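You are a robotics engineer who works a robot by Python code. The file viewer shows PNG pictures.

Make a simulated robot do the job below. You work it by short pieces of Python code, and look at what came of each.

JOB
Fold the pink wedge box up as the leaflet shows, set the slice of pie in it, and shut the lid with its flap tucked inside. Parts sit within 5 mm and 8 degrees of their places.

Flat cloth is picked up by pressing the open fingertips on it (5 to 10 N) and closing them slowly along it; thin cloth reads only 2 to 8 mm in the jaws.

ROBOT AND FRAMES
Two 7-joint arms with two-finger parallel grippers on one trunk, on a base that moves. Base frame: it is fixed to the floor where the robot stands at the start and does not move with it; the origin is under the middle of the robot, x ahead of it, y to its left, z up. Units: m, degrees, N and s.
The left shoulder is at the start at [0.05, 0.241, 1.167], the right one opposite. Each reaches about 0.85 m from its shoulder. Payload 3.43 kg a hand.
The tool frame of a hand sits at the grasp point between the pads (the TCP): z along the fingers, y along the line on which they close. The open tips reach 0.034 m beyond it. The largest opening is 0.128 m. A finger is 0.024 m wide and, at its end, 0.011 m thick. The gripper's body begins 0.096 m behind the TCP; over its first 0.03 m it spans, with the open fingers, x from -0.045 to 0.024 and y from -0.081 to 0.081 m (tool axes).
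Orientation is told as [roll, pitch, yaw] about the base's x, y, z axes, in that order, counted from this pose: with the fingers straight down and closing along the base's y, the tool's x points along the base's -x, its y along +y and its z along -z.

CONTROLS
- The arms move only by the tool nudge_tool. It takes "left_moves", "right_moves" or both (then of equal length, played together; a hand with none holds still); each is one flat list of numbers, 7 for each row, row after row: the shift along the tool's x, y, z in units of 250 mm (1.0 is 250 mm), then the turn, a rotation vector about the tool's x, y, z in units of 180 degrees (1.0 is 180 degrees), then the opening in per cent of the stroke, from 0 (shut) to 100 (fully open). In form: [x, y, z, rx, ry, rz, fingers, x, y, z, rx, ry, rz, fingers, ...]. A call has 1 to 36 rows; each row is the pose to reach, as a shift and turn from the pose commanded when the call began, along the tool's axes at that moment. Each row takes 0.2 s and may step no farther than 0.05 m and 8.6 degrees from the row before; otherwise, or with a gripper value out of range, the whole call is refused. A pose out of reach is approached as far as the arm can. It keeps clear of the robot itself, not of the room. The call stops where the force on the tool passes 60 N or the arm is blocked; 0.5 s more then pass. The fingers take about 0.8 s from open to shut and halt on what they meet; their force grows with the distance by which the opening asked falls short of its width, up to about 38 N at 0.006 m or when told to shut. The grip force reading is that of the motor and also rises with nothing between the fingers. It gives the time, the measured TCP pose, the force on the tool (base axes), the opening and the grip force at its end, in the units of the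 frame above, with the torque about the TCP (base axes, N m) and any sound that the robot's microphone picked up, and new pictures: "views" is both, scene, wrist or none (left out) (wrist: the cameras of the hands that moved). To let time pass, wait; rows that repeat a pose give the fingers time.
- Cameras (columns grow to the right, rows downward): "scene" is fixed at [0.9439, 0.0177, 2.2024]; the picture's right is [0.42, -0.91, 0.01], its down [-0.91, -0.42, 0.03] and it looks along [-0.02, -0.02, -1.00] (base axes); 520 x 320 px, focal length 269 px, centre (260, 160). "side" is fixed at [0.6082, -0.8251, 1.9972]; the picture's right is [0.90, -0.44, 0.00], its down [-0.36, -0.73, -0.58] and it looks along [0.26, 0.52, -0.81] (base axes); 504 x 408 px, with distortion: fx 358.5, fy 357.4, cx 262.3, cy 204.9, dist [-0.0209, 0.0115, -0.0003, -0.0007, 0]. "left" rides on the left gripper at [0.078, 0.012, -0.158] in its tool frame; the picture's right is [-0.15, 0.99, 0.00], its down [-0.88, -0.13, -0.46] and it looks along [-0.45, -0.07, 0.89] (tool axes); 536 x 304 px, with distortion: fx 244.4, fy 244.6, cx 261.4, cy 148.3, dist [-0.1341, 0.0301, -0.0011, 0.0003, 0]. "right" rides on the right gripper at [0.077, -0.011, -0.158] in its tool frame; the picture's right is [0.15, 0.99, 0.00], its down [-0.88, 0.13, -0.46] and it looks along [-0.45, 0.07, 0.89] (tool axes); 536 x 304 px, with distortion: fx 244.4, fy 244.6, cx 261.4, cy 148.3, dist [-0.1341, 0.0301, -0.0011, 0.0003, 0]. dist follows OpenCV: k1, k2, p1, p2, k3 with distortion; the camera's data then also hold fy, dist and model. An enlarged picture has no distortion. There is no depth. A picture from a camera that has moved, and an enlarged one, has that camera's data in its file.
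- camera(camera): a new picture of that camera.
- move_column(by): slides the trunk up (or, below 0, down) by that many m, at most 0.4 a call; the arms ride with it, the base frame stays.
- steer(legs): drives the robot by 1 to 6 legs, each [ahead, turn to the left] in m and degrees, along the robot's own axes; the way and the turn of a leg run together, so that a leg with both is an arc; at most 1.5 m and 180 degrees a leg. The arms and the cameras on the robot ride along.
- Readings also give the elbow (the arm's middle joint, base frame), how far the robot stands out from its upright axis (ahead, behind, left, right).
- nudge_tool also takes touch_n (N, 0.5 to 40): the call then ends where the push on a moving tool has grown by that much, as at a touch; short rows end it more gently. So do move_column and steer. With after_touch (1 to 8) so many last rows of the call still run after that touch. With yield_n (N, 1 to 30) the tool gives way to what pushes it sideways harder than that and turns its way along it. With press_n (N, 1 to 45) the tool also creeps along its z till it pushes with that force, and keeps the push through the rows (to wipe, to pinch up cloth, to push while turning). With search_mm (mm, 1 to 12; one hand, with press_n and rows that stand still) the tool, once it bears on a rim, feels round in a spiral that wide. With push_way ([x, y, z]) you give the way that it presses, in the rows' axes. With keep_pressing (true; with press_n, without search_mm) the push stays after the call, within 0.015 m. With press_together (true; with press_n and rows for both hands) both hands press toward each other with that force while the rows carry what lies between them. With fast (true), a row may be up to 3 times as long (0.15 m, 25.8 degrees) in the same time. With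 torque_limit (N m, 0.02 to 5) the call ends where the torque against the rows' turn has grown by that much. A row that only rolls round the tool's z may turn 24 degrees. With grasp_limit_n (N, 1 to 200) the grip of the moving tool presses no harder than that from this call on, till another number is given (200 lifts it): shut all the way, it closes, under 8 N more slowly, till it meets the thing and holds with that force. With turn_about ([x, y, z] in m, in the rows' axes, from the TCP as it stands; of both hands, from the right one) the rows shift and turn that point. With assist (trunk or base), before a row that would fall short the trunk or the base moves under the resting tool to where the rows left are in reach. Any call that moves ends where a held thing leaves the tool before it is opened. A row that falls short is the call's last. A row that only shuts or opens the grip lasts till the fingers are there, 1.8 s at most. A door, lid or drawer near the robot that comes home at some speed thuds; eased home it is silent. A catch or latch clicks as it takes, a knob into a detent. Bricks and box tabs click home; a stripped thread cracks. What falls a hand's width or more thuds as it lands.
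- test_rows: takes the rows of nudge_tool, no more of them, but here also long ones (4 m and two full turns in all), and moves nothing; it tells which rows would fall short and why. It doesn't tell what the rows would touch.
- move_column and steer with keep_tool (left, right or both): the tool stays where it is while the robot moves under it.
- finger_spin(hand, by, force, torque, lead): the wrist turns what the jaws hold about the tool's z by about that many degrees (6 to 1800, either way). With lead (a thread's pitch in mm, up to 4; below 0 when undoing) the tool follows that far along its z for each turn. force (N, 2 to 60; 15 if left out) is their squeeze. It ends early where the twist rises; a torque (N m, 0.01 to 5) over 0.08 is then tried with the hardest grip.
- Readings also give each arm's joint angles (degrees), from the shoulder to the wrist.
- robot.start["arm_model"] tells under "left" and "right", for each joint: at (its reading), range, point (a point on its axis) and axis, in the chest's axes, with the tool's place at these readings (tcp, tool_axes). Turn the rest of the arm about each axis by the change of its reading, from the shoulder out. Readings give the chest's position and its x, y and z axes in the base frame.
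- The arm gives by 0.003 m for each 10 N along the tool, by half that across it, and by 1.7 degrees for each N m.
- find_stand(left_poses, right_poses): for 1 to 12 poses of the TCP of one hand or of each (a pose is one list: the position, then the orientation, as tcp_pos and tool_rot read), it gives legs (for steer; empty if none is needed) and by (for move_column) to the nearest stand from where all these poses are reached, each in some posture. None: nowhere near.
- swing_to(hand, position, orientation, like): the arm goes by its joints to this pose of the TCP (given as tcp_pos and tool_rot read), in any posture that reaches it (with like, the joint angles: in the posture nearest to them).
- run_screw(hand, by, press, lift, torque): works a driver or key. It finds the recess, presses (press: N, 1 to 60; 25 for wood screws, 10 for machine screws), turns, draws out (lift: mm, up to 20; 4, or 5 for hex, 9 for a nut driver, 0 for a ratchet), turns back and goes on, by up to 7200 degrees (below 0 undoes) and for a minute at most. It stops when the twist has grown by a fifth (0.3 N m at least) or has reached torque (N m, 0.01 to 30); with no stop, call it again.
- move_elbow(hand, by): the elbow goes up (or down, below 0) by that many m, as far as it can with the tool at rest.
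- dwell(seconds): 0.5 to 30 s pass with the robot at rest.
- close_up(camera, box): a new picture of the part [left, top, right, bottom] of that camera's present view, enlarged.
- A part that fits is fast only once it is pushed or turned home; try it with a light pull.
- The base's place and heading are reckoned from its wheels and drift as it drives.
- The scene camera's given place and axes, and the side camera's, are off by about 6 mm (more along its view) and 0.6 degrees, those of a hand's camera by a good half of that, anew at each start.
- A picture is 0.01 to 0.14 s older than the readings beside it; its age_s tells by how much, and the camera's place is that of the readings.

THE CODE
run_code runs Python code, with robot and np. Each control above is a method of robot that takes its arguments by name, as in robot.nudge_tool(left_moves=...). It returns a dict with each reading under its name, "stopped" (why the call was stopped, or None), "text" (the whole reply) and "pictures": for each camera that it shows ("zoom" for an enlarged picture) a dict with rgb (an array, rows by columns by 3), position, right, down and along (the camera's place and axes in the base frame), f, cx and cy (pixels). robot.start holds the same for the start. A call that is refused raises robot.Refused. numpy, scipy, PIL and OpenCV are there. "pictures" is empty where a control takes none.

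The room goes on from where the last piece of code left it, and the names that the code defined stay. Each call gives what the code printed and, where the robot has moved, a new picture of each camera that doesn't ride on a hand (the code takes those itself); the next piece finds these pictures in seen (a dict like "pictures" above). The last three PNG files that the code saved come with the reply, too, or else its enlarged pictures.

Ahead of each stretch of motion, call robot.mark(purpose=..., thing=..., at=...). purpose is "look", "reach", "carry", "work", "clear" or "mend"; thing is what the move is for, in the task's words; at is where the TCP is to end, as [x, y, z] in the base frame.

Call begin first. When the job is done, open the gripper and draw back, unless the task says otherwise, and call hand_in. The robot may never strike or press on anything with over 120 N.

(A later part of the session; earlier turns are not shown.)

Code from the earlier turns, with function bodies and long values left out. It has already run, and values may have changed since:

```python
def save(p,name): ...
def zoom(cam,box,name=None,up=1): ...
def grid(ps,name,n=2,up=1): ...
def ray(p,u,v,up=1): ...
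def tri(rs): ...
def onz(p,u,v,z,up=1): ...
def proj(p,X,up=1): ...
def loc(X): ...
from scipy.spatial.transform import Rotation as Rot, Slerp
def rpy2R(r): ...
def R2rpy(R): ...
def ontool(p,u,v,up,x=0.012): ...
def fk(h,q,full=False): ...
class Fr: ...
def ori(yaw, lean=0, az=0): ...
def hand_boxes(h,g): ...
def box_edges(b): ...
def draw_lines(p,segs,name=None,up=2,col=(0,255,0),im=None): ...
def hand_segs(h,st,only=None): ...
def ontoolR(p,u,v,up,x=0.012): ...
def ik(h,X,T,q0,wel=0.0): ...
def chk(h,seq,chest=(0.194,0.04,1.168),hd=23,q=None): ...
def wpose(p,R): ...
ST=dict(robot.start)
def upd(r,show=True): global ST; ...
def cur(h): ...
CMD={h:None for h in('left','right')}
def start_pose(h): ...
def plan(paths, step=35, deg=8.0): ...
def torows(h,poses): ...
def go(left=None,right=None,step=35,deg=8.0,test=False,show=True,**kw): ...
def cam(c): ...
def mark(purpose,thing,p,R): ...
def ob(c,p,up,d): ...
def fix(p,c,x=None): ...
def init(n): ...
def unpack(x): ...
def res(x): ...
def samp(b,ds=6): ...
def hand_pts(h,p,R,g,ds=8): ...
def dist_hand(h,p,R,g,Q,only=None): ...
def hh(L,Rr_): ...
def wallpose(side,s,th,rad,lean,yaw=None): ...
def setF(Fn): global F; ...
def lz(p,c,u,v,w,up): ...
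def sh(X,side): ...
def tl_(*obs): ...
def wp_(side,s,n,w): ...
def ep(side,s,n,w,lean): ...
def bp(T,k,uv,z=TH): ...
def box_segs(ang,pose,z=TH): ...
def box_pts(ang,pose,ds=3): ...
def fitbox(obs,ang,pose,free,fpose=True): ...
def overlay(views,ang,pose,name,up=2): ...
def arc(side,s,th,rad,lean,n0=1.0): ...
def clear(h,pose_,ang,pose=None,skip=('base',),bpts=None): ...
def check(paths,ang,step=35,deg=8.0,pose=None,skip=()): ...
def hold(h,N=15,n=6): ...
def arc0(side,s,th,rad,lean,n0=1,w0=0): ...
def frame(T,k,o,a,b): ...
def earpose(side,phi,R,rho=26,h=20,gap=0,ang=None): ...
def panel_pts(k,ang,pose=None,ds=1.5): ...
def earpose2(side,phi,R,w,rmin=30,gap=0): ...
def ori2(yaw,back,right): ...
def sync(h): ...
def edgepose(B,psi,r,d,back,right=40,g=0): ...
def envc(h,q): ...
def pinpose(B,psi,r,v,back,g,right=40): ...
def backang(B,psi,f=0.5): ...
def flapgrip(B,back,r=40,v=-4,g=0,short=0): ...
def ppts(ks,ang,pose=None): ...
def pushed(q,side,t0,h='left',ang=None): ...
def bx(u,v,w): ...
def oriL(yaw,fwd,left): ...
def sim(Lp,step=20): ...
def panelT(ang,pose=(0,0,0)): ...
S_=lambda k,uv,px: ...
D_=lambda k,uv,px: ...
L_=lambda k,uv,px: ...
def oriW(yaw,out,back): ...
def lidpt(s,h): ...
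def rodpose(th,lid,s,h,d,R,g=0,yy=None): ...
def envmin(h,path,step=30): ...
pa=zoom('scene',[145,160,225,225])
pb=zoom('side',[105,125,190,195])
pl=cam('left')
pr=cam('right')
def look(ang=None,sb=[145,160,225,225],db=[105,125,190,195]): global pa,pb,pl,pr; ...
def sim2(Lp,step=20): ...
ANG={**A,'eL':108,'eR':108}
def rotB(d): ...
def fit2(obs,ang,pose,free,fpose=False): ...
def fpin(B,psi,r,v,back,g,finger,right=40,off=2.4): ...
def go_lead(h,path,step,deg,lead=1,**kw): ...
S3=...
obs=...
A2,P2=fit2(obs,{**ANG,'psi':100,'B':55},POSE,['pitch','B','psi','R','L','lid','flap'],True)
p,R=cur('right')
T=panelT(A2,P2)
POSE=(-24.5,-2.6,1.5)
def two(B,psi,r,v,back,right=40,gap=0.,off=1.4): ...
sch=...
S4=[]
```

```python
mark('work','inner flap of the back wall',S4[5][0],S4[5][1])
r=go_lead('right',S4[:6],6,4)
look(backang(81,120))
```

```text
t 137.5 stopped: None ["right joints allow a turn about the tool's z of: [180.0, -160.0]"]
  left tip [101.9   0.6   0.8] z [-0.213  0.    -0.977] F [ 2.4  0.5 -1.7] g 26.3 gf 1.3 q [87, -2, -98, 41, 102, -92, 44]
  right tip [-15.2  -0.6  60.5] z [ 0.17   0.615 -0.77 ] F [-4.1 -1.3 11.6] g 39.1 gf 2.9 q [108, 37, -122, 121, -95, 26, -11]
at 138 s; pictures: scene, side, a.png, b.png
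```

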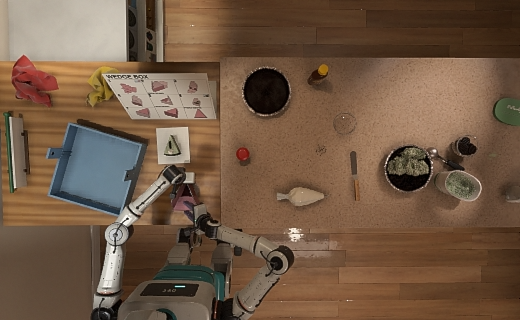

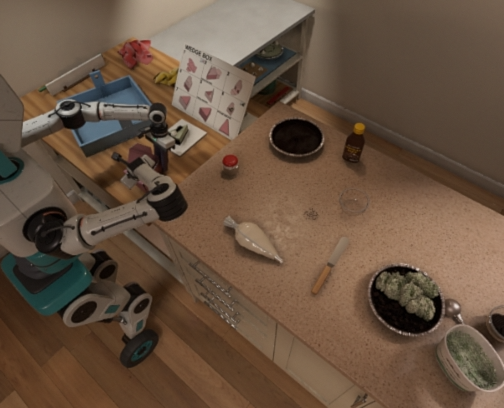

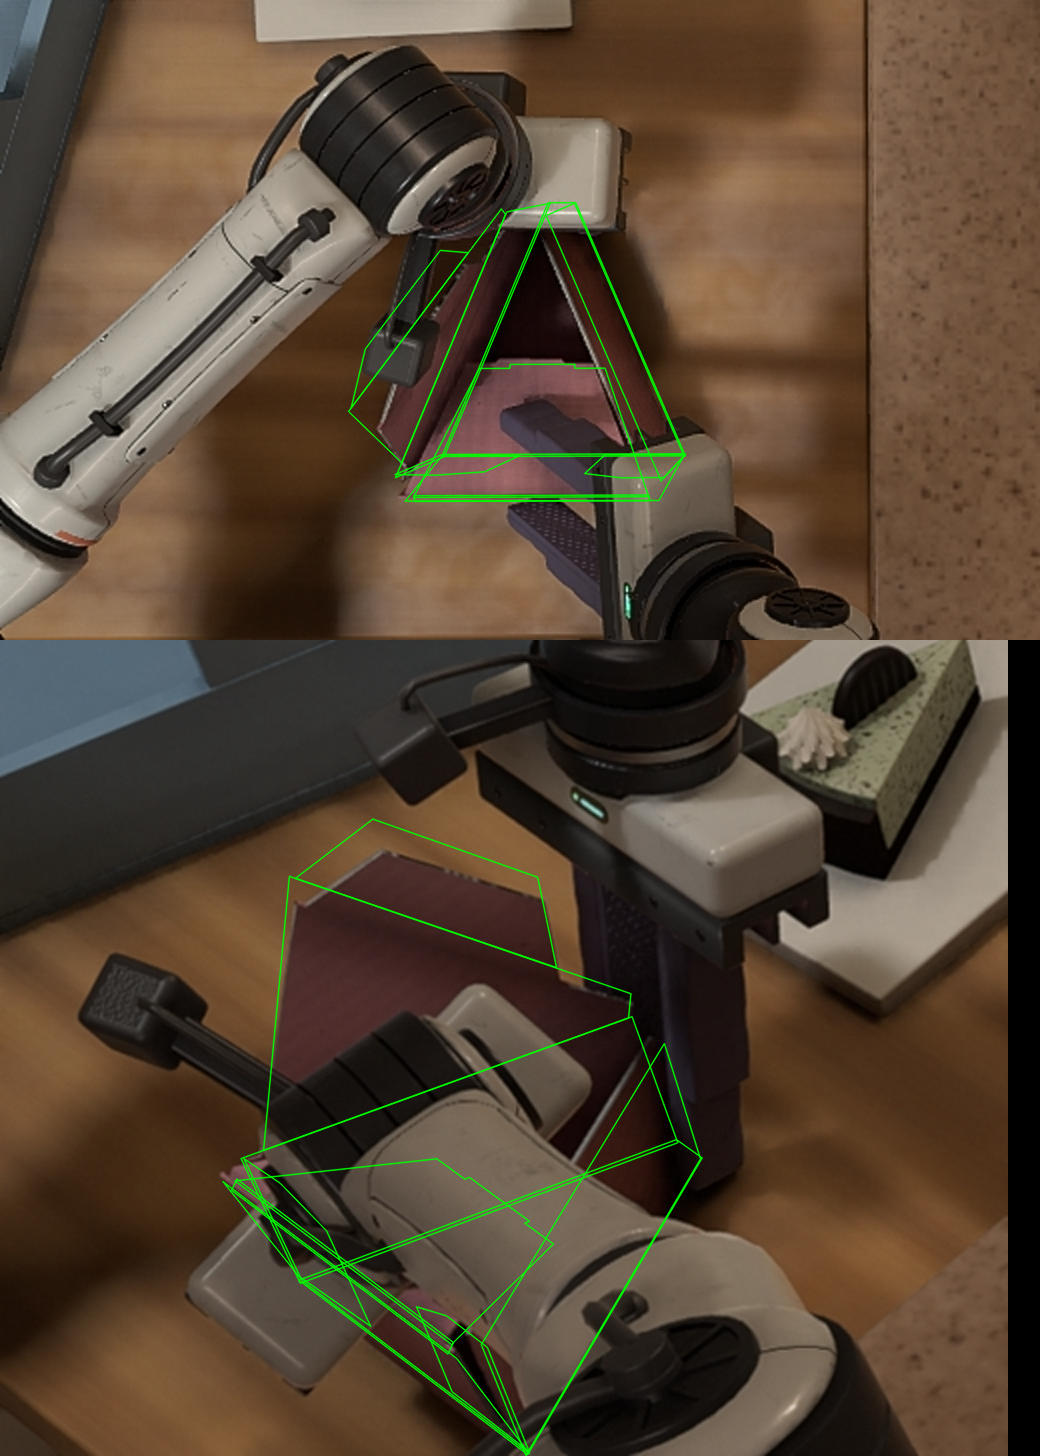

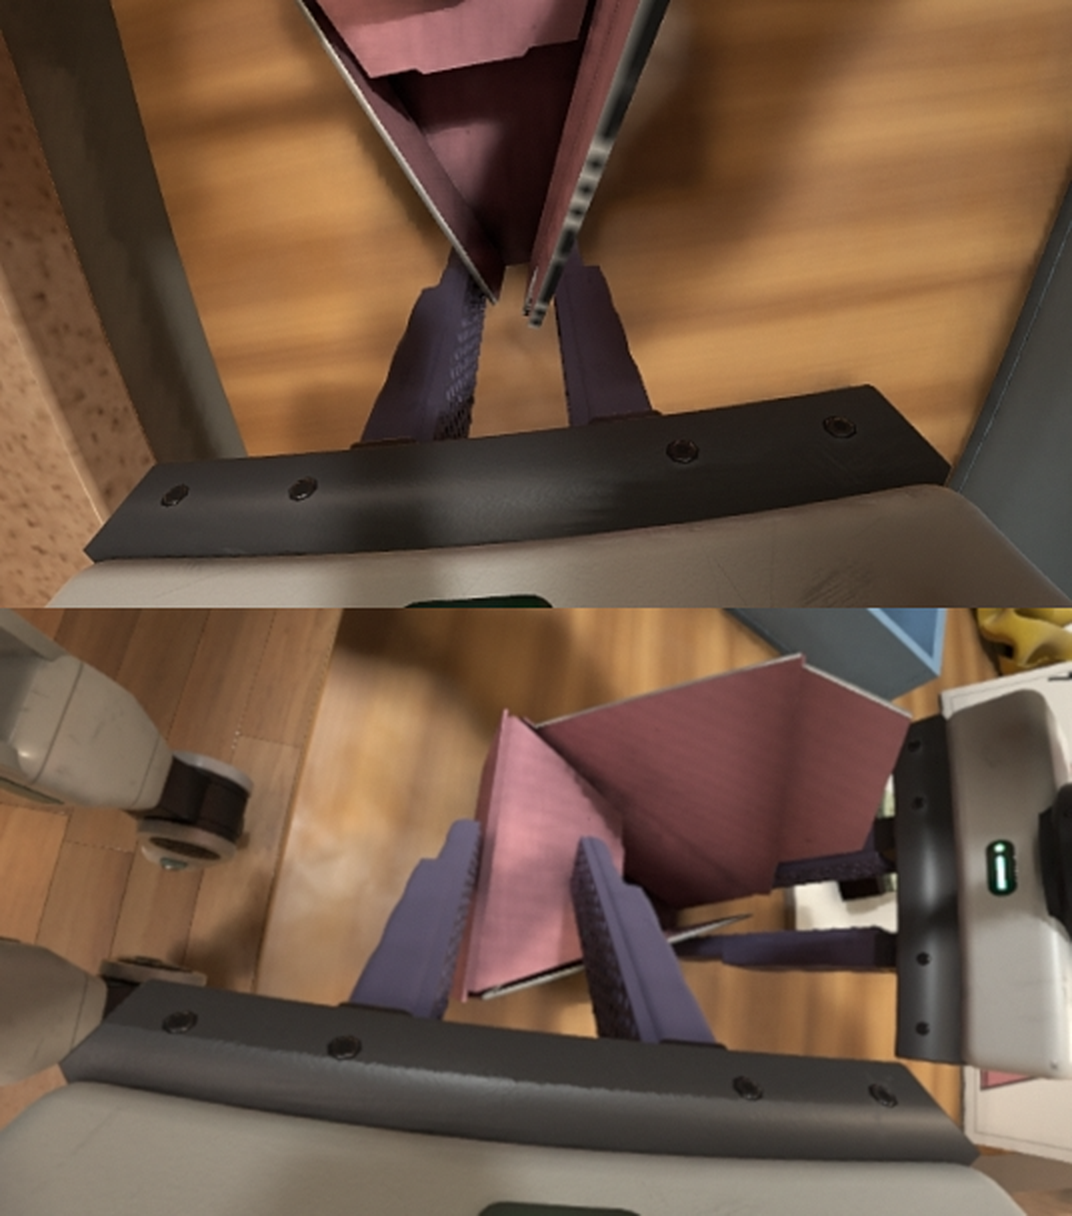

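```python
obs=[(pb,'side',2,'lid',(113,195),(294,904-640)),(pa,'scene',2,'lid',(113,195),(378,430)),(pa,'scene',2,'in',(-134,16),(498,359)),(pa,'scene',2,'in',(-134,-16),(563,360)),(pa,'scene',2,'B',(-64.2,61.6),(400,494)),
(pr,'right',2,'B',(-64.2,61.6),(506,710-608)),(pr,'right',2,'B',(-64.2,-61.6),(464,1000-608)),(pr,'right',2,'flap',(146.2,192.1),(911,715-608)),(pr,'right',2,'lid',(113,195),(801,655-608)),(pl,'left',2,'R',(154.4,-64.7),(496,302)),(pr,'right',2,'R',(154.4,-64.7),(750,916-608)),(pr,'right',2,'R',(24.4,-119.7),(483,997-608)),(pl,'left',2,'L',(154.2,64.2),(527,303)),(pb,'side',2,'R',(154.4,-64.7),(651,1038-640)),(pl,'left',2,'in',(-132,-31),(370,78)),(pl,'left',2,'in',(-132,31),(578,39)),(pb,'side',2,'base',(0,-62),(524,1446-640))]
A2,P2=fit2(obs,{**ANG,'psi':110,'B':81},POSE,['pitch','B','psi','R','L','lid','flap'],True)
p,R=cur('right'); T=panelT(A2,P2); g=ST['right_width']*1000
c=p+R@[-12,g/2,-2.5]; print(c,T['in'][0].T@(c-T['in'][1]))
c=p+R@[-12,-g/2,-2.5]; print(c,T['B'][0].T@(c-T['B'][1]))
z1=zoom('right',[220,35,300,95]); z2=zoom('right',[205,150,295,210]); grid([z1,z2],'b.png',1,2)
z=zoom('side',[125,172,160,198],'a.png',2)
```

```text
{'R': 92.5, 'L': 91.2, 'eL': 113.0, 'eR': 113.0, 'B': 81.9, 'strip': 53.9, 'in': 53.9, 'lid': -1.1, 'flap': 1.2, 'pitch': 0.1, 'psi': 107.8} [-23.5  -0.4   1.1] res [0.5 0.8 0.2 0.3 0.4 0.4 0.3 0.7 0.5 1.  1.7 0.5 1.7 0.3 0.6 0.9 0.4]
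[  5.3392 -11.0718  59.9642] [-103.93    -11.2497    2.6477]
[-32.63   -12.2107  50.6985] [-50.4706 -11.6605  -1.3553]
at 138 s; pictures: b.png, a.png
```

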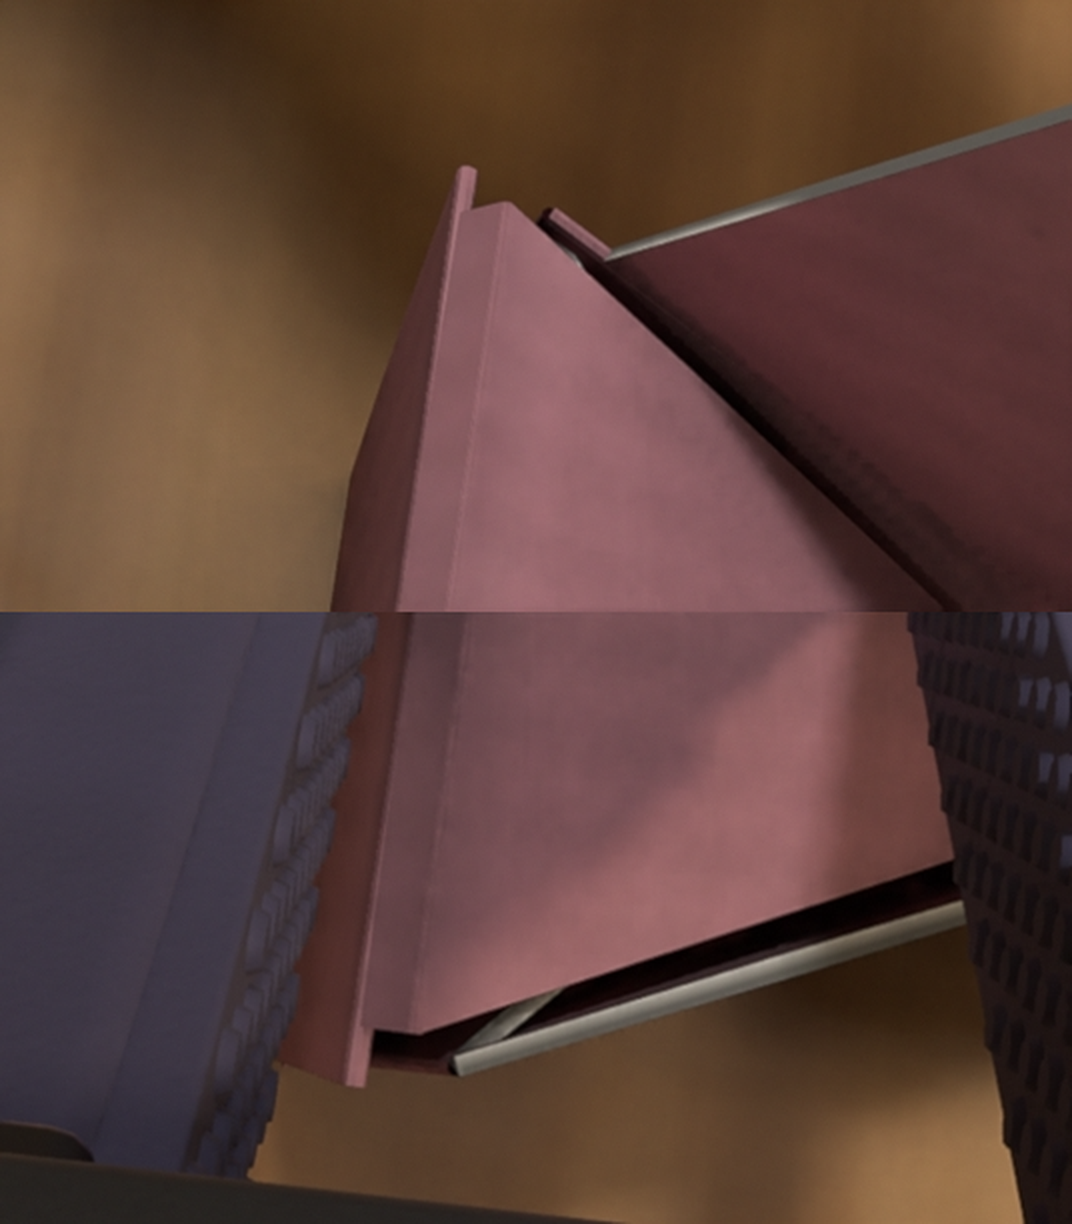

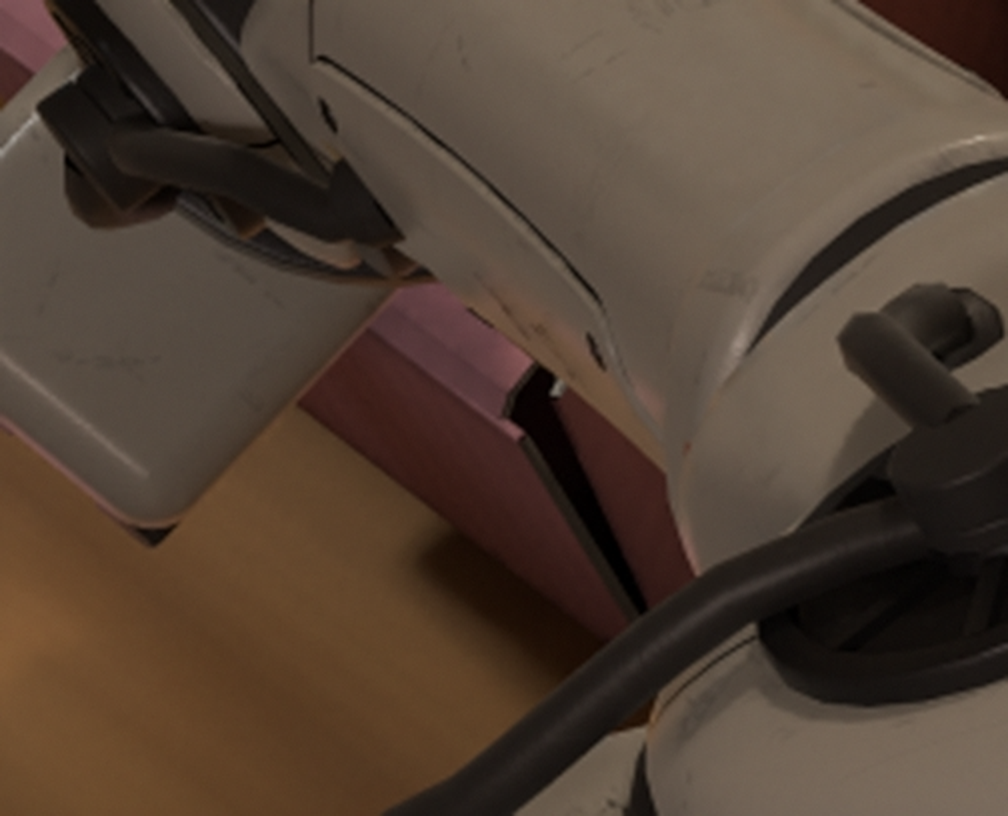

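```python
POSE=(-23.5,-0.4,1.1)
p,R=cur('right'); Rc=CMD['right'][1]
mark('mend','inner flap of the back wall',p+[0,0,3.5],Rc)
r=go(right=[(p+[-0.5,0,3.5],Rc,41.5)],step=4)
look(backang(82,102))
z1=zoom('right',[220,35,300,95]); z2=zoom('right',[205,150,295,210]); grid([z1,z2],'c.png',1,2)
```

```text
t 138.5 stopped: None ["right joints allow a turn about the tool's z of: [180.0, -160.0]"]
  left tip [101.7   0.3   1.1] z [-0.218  0.003 -0.976] F [ 0.7  0.6 -0.4] g 26.7 gf 2.3 q [87, -2, -98, 41, 102, -92, 43]
  right tip [-14.6  -1.7  64.2] z [ 0.166  0.607 -0.777] F [ 0.1 -1.1 -0.1] g 41.8 gf 0.9 q [109, 37, -122, 121, -94, 27, -11]
at 139 s; pictures: scene, side, a.png, b.png, c.png
```

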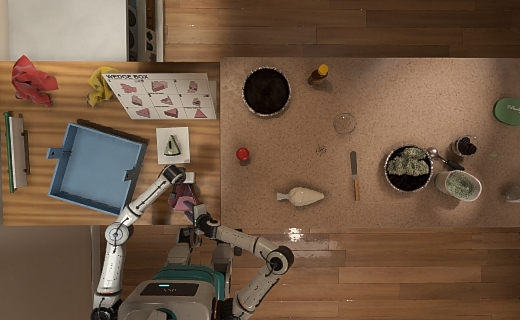

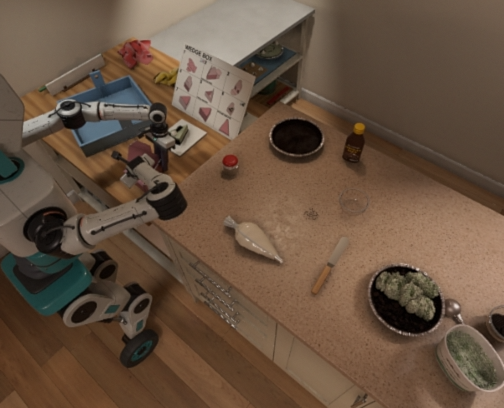

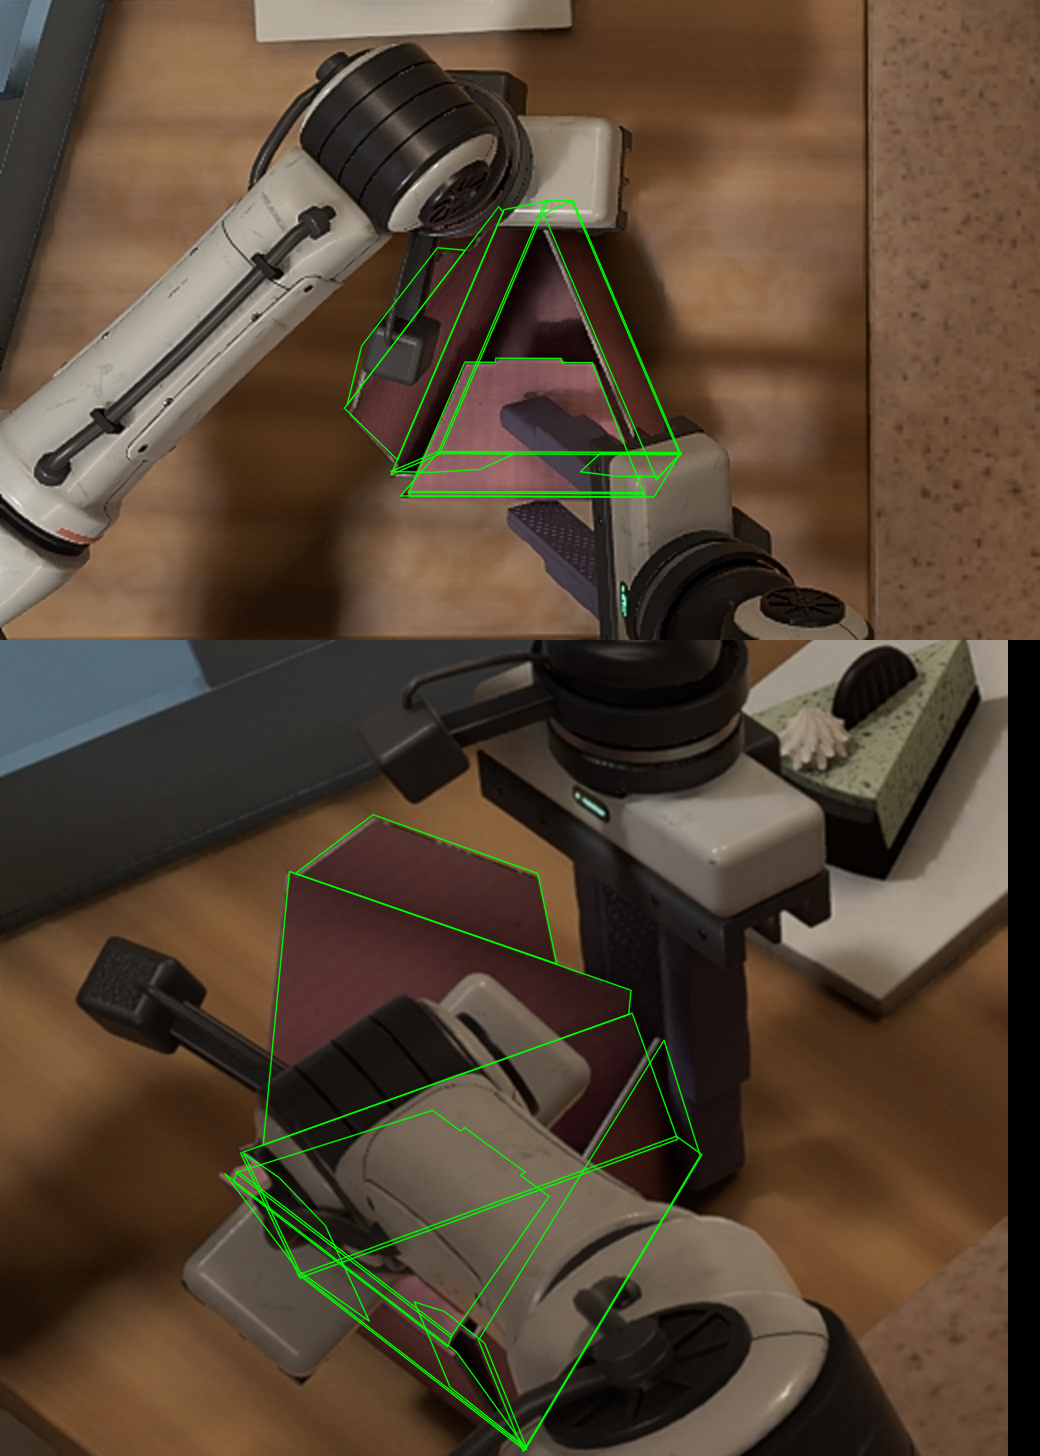

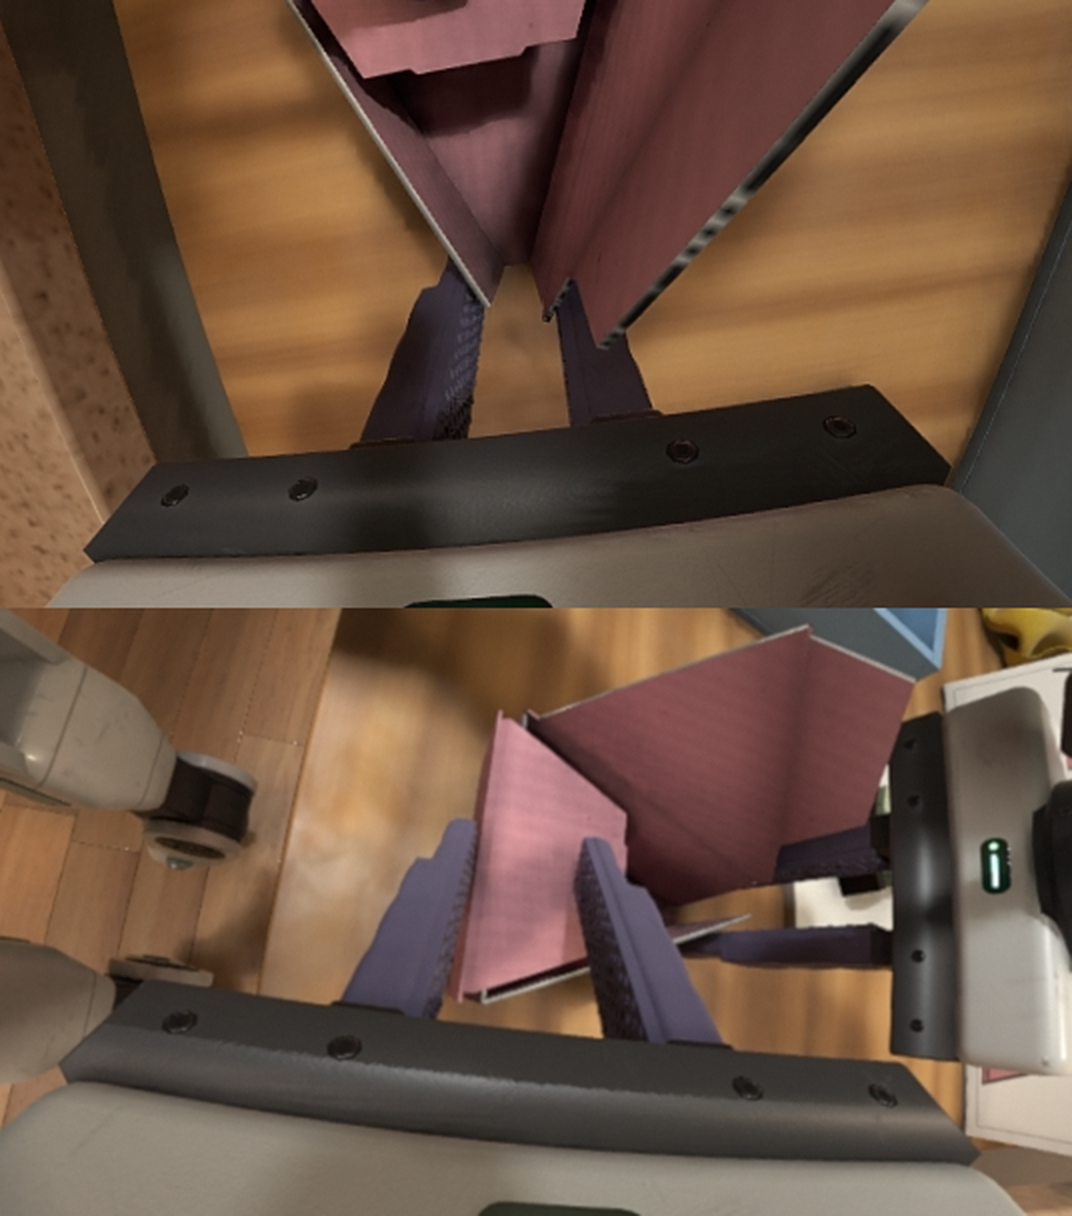

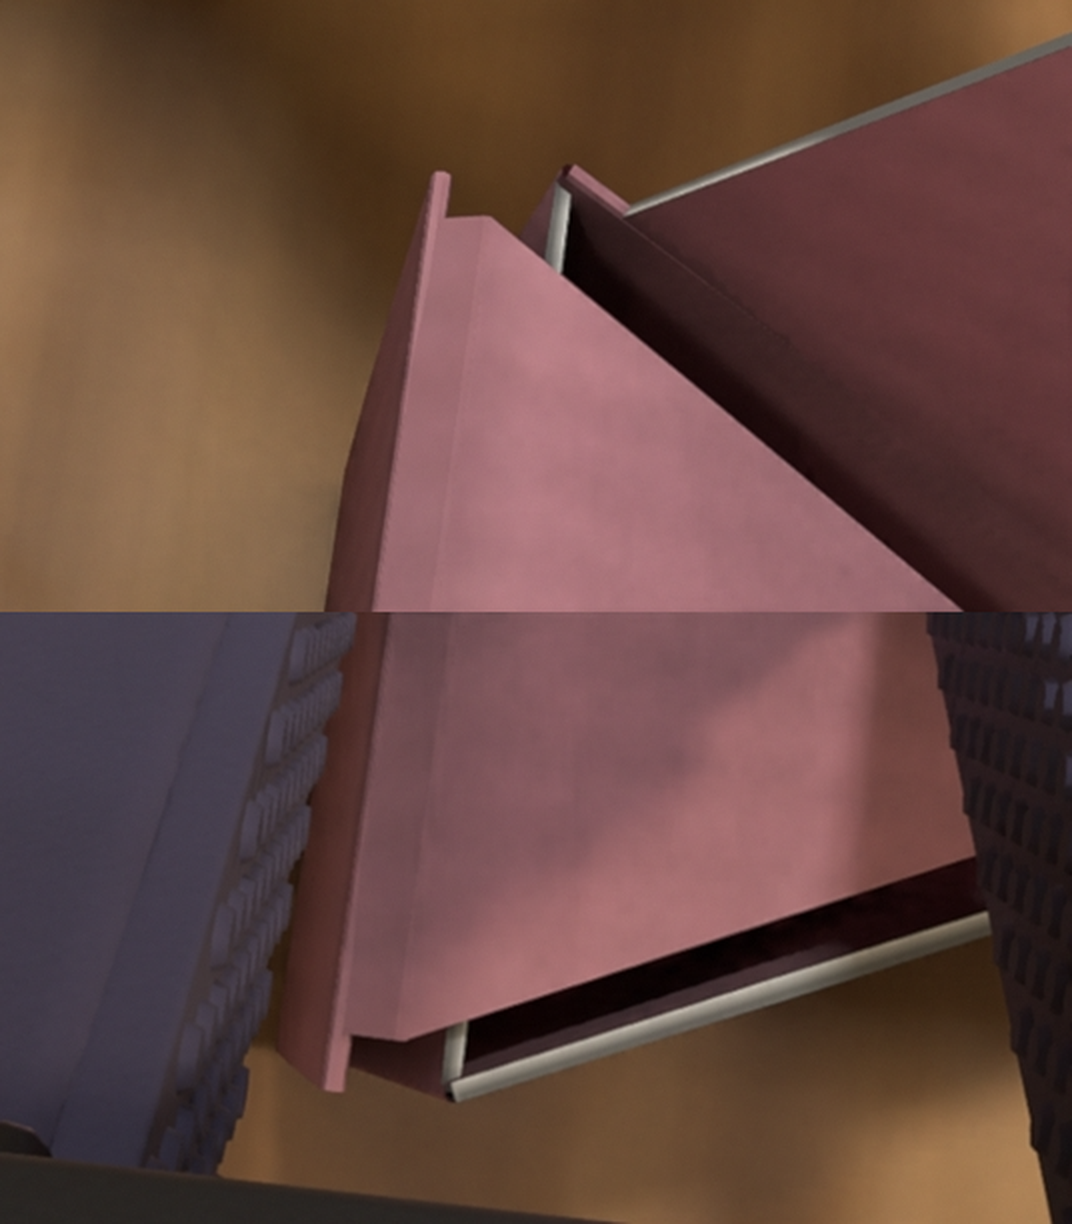

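```python
ANG.update(R=90.5,L=85)
q,_=two(80.5,103.5,37.5,-11.5,13,37,0.6,2.2); print(q[0].round(1),round(q[2],1),CMD['right'][0],cur('right')[0])
sch=[(83.5,102.5,37.5,-11.5,12.5,37,0.6,2.2),(86.5,103,37.5,-11.5,11.5,37,0.6,2.2),(89,106,37.5,-11.5,10,37,0.6,2.2),(89,116,37,-11.5,8,36.5,0.6,2.2)]
S5=[]
for s in sch:
    q,cr=two(*s); S5.append(q); print(s[:2],q[0].round(1),round(q[2],1),cr,dist_hand('right',*q,ppts(['R'],ANG)),hh((*cur('left'),27),q))
mark('work','inner flap of the back wall',S5[-1][0],S5[-1][1])
r=go_lead('right',S5,3,4)
look(backang(89,116))
z1=zoom('right',[220,35,300,95]); z2=zoom('right',[205,150,295,210]); grid([z1,z2],'c.png',1,2)
```

```text
[-14.8  -0.6  64.2] 41.4 [-15.7389  -0.646   64.0098] [-14.6021  -1.6514  64.1856]
(83.5, 102.5) [-11.7  -0.6  63.4] 41.7 [-53.1 -11.5  -0.6] (26.1, 'tipp') (49.4, 'body', 'cam')
(86.5, 103) [-8.6 -0.5 61.6] 41.8 [-51.4 -11.5  -0.6] (23.8, 'tipp') (49.6, 'body', 'cam')
(89, 106) [-6.2 -0.5 58.7] 41.5 [-48.8 -11.5  -0.6] (21.0, 'tipp') (50.1, 'body', 'cam')
(89, 116) [-7.3 -0.4 53.5] 38.5 [-44.6 -11.5  -0.6] (18.4, 'tipp') (51.0, 'body', 'cam')
t 140.7 stopped: None ["right joints allow a turn about the tool's z of: [250.0, -150.0]"]
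  left tip [102.3   1.6   1.7] z [-0.215 -0.002 -0.977] F [ 2.2 -0.6  0. ] g 26.5 gf 2.2 q [87, -2, -98, 41, 102, -92, 44]
  right tip [-7.6 -1.3 54.6] z [ 0.097  0.595 -0.798] F [-2.2  0.4  2.7] g 39.5 gf 1.0 q [106, 36, -119, 115, -80, 30, -22]
at 141 s; pictures: scene, side, a.png, b.png, c.png
```

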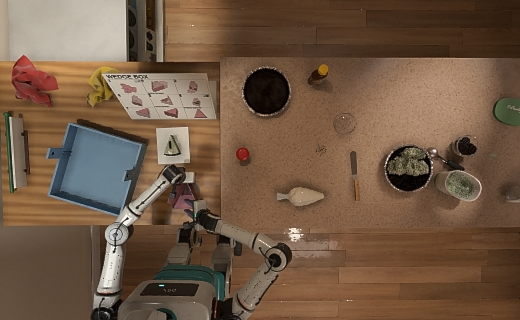

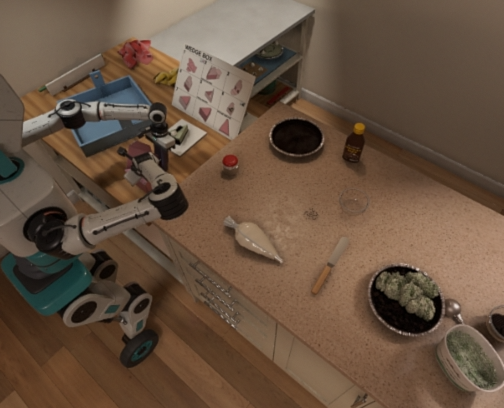

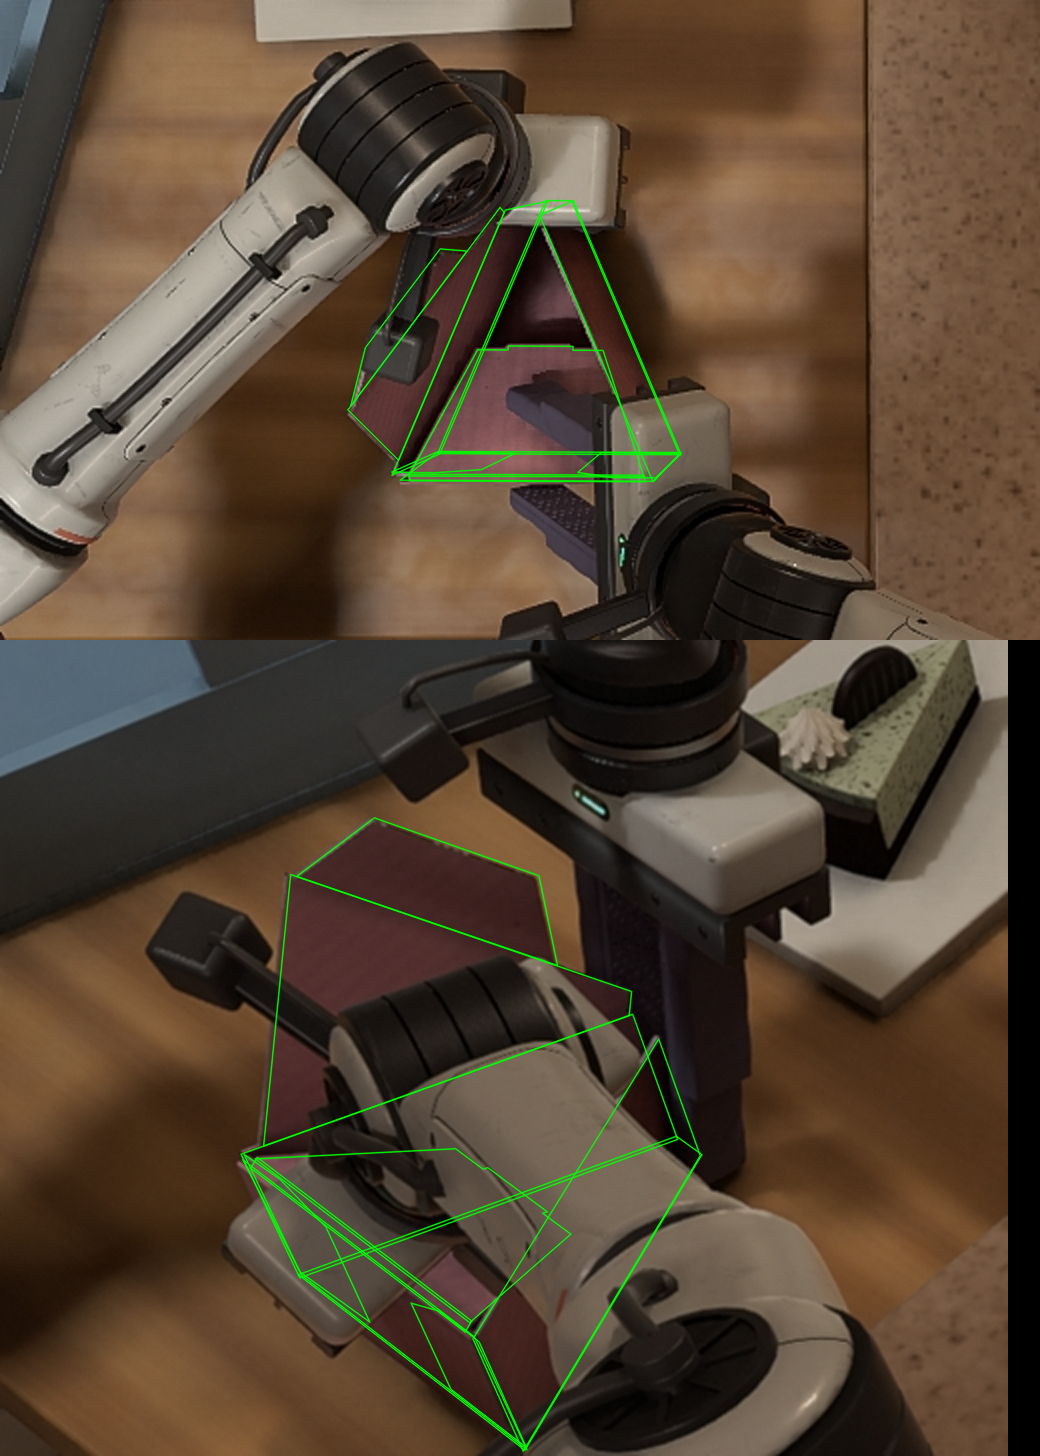

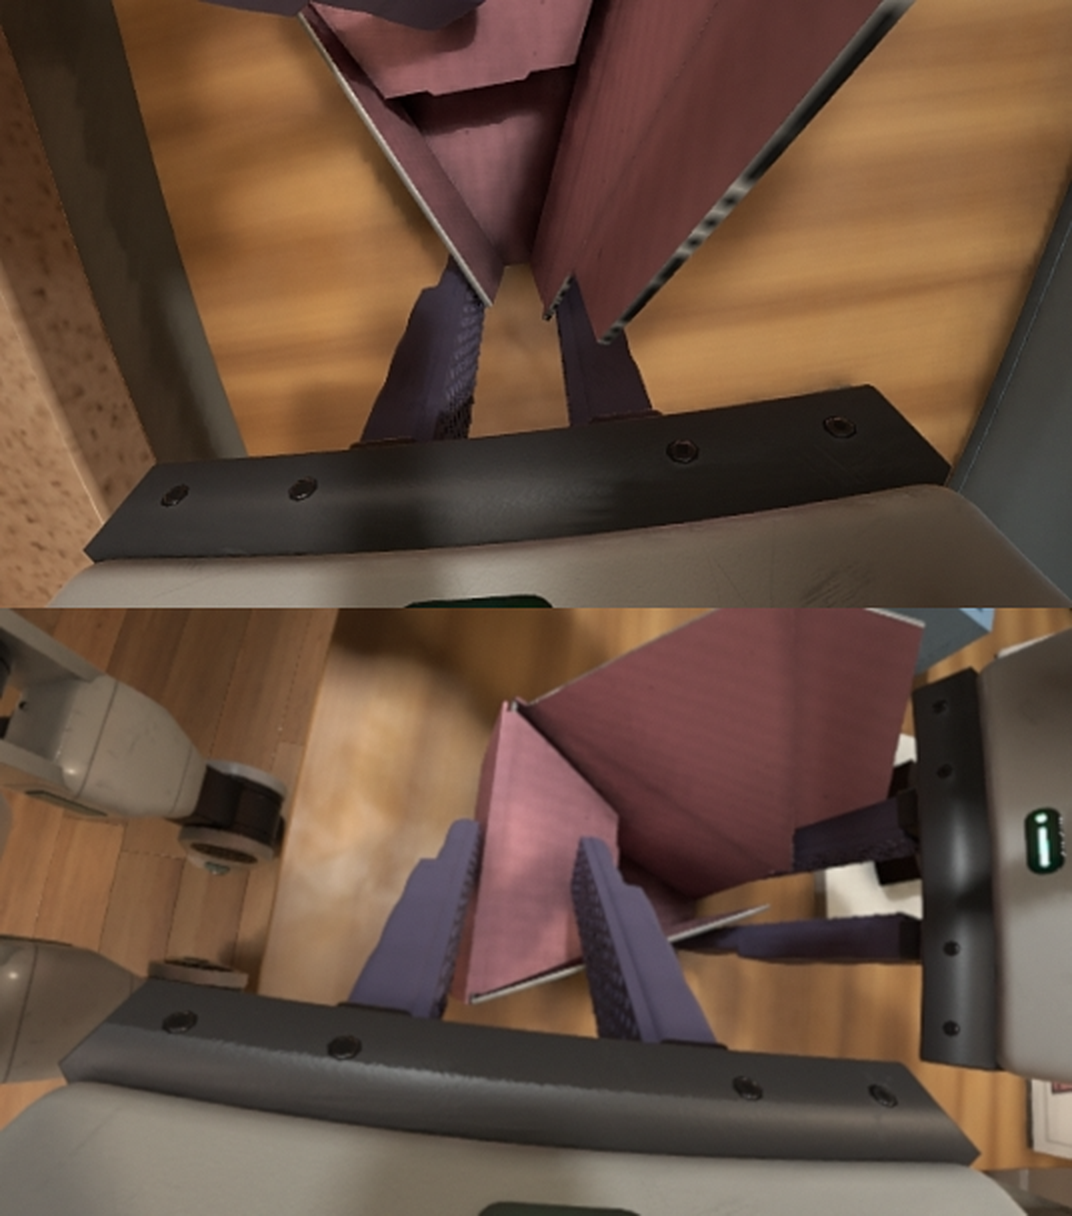

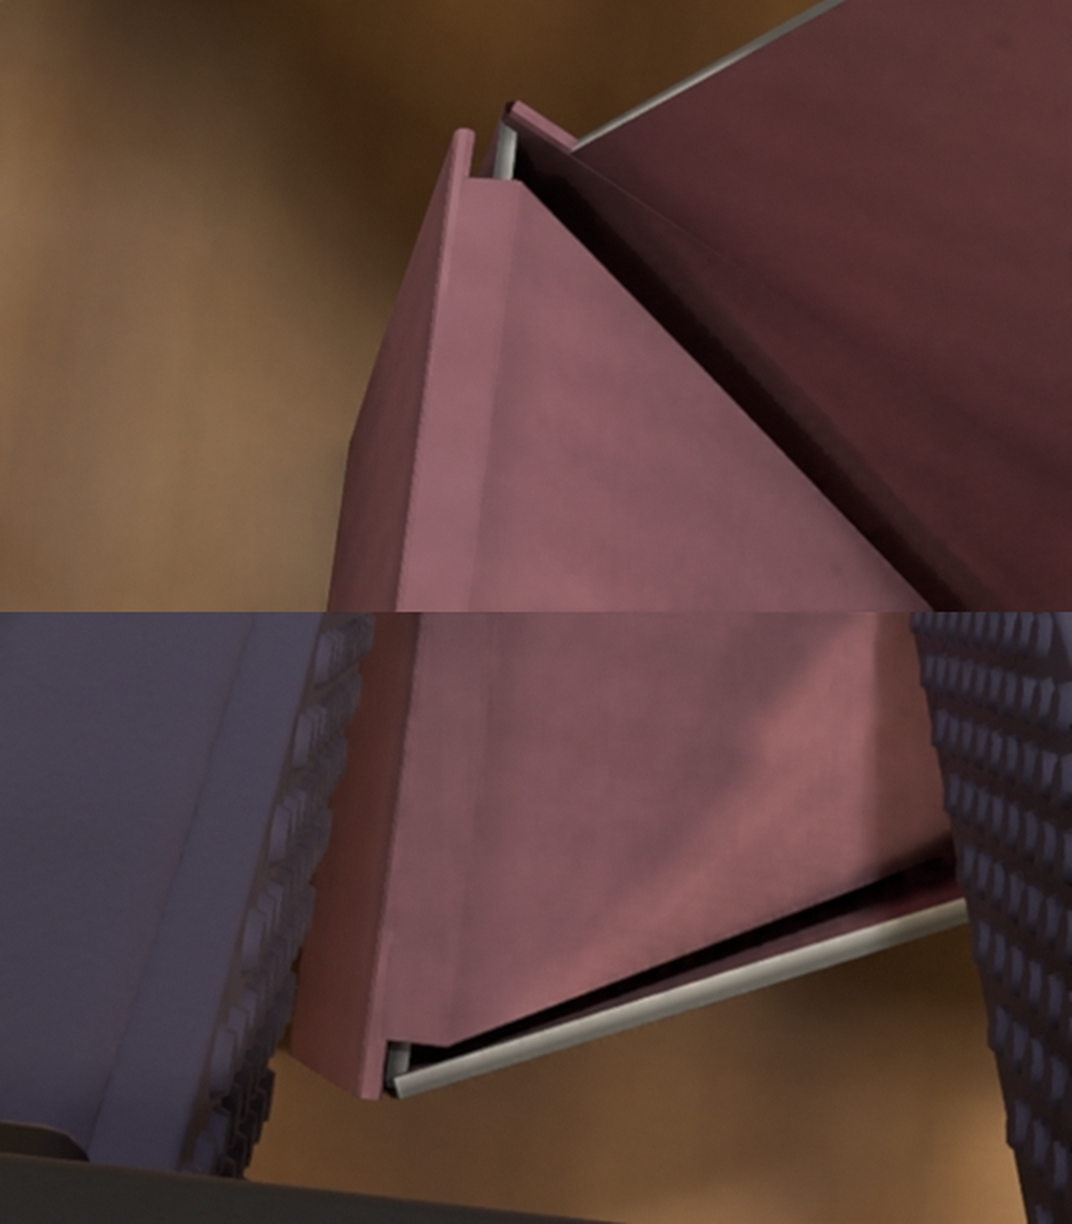

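```python
sch=[(89,128,36.5,-11.5,6,36,0.8,2.0),(89,140,36,-11.5,4,35.5,0.8,1.8),(89,152,36,-11.5,2.5,35,0.8,1.6),(89,162,36,-11.5,1,35,0.8,1.4)]
S6=[]
for s in sch:
    q,cr=two(*s); S6.append(q); print(s[:2],q[0].round(1),round(q[2],1),cr,dist_hand('right',*q,ppts(['R'],ANG)),hh((*cur('left'),27),q))
ps=plan({'right':S6},4,4)['right']; gs=[q[2] for q in ps]
ps=[(q[0],q[1],gs[min(i+1,len(gs)-1)]) for i,q in enumerate(ps)]
mark('work','inner flap of the back wall',S6[-1][0],S6[-1][1])
r=go(right=ps,left=[(None,None,22)]*len(ps),step=1000)
look(backang(89,162))
z1=zoom('right',[220,25,300,85]); z2=zoom('right',[205,150,295,210]); grid([z1,z2],'c.png',1,2)
```

```text
(89, 128) [-9.3 -0.4 48. ] 34.4 [-40.1 -11.5  -0.8] (16.2, 'tipp') (54.3, 'body', 'cam')
(89, 140) [-11.6  -0.4  43.4] 29.1 [-36.4 -11.5  -0.8] (13.8, 'finp') (53.9, 'body', 'body')
(89, 152) [-14.3  -0.5  39.3] 23.2 [-32.9 -11.5  -0.8] (12.5, 'finp') (52.5, 'body', 'body')
(89, 162) [-16.9  -0.5  36.8] 17.8 [-30.8 -11.5  -0.8] (12.2, 'finp') (51.6, 'body', 'body')
t 143.0 stopped: stopped in row 7 (right hand): the held thing left the tool; the commanded pose is now the measured one ["left joints allow a turn about the tool's z of: [210.0, -130.0]", "right joints allow a turn about the tool's z of: [250.0, -140.0]", 'stopped in row 7 (right hand): the held thing left the tool; the commanded pose is now the measured one']
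  left tip [103.6   1.9   1.4] z [-0.213  0.001 -0.977] F [ 0.   0.5 -0.7] g 26.2 gf 5.7 q [87, -2, -98, 41, 102, -92, 43]
  right tip [-17.8  -1.2  36.6] z [-0.001  0.575 -0.818] F [-0.8  0.3  0.5] g 18.7 gf 0.8 q [102, 35, -116, 111, -72, 36, -28]
at 143 s; pictures: scene, side, a.png, b.png, c.png
```

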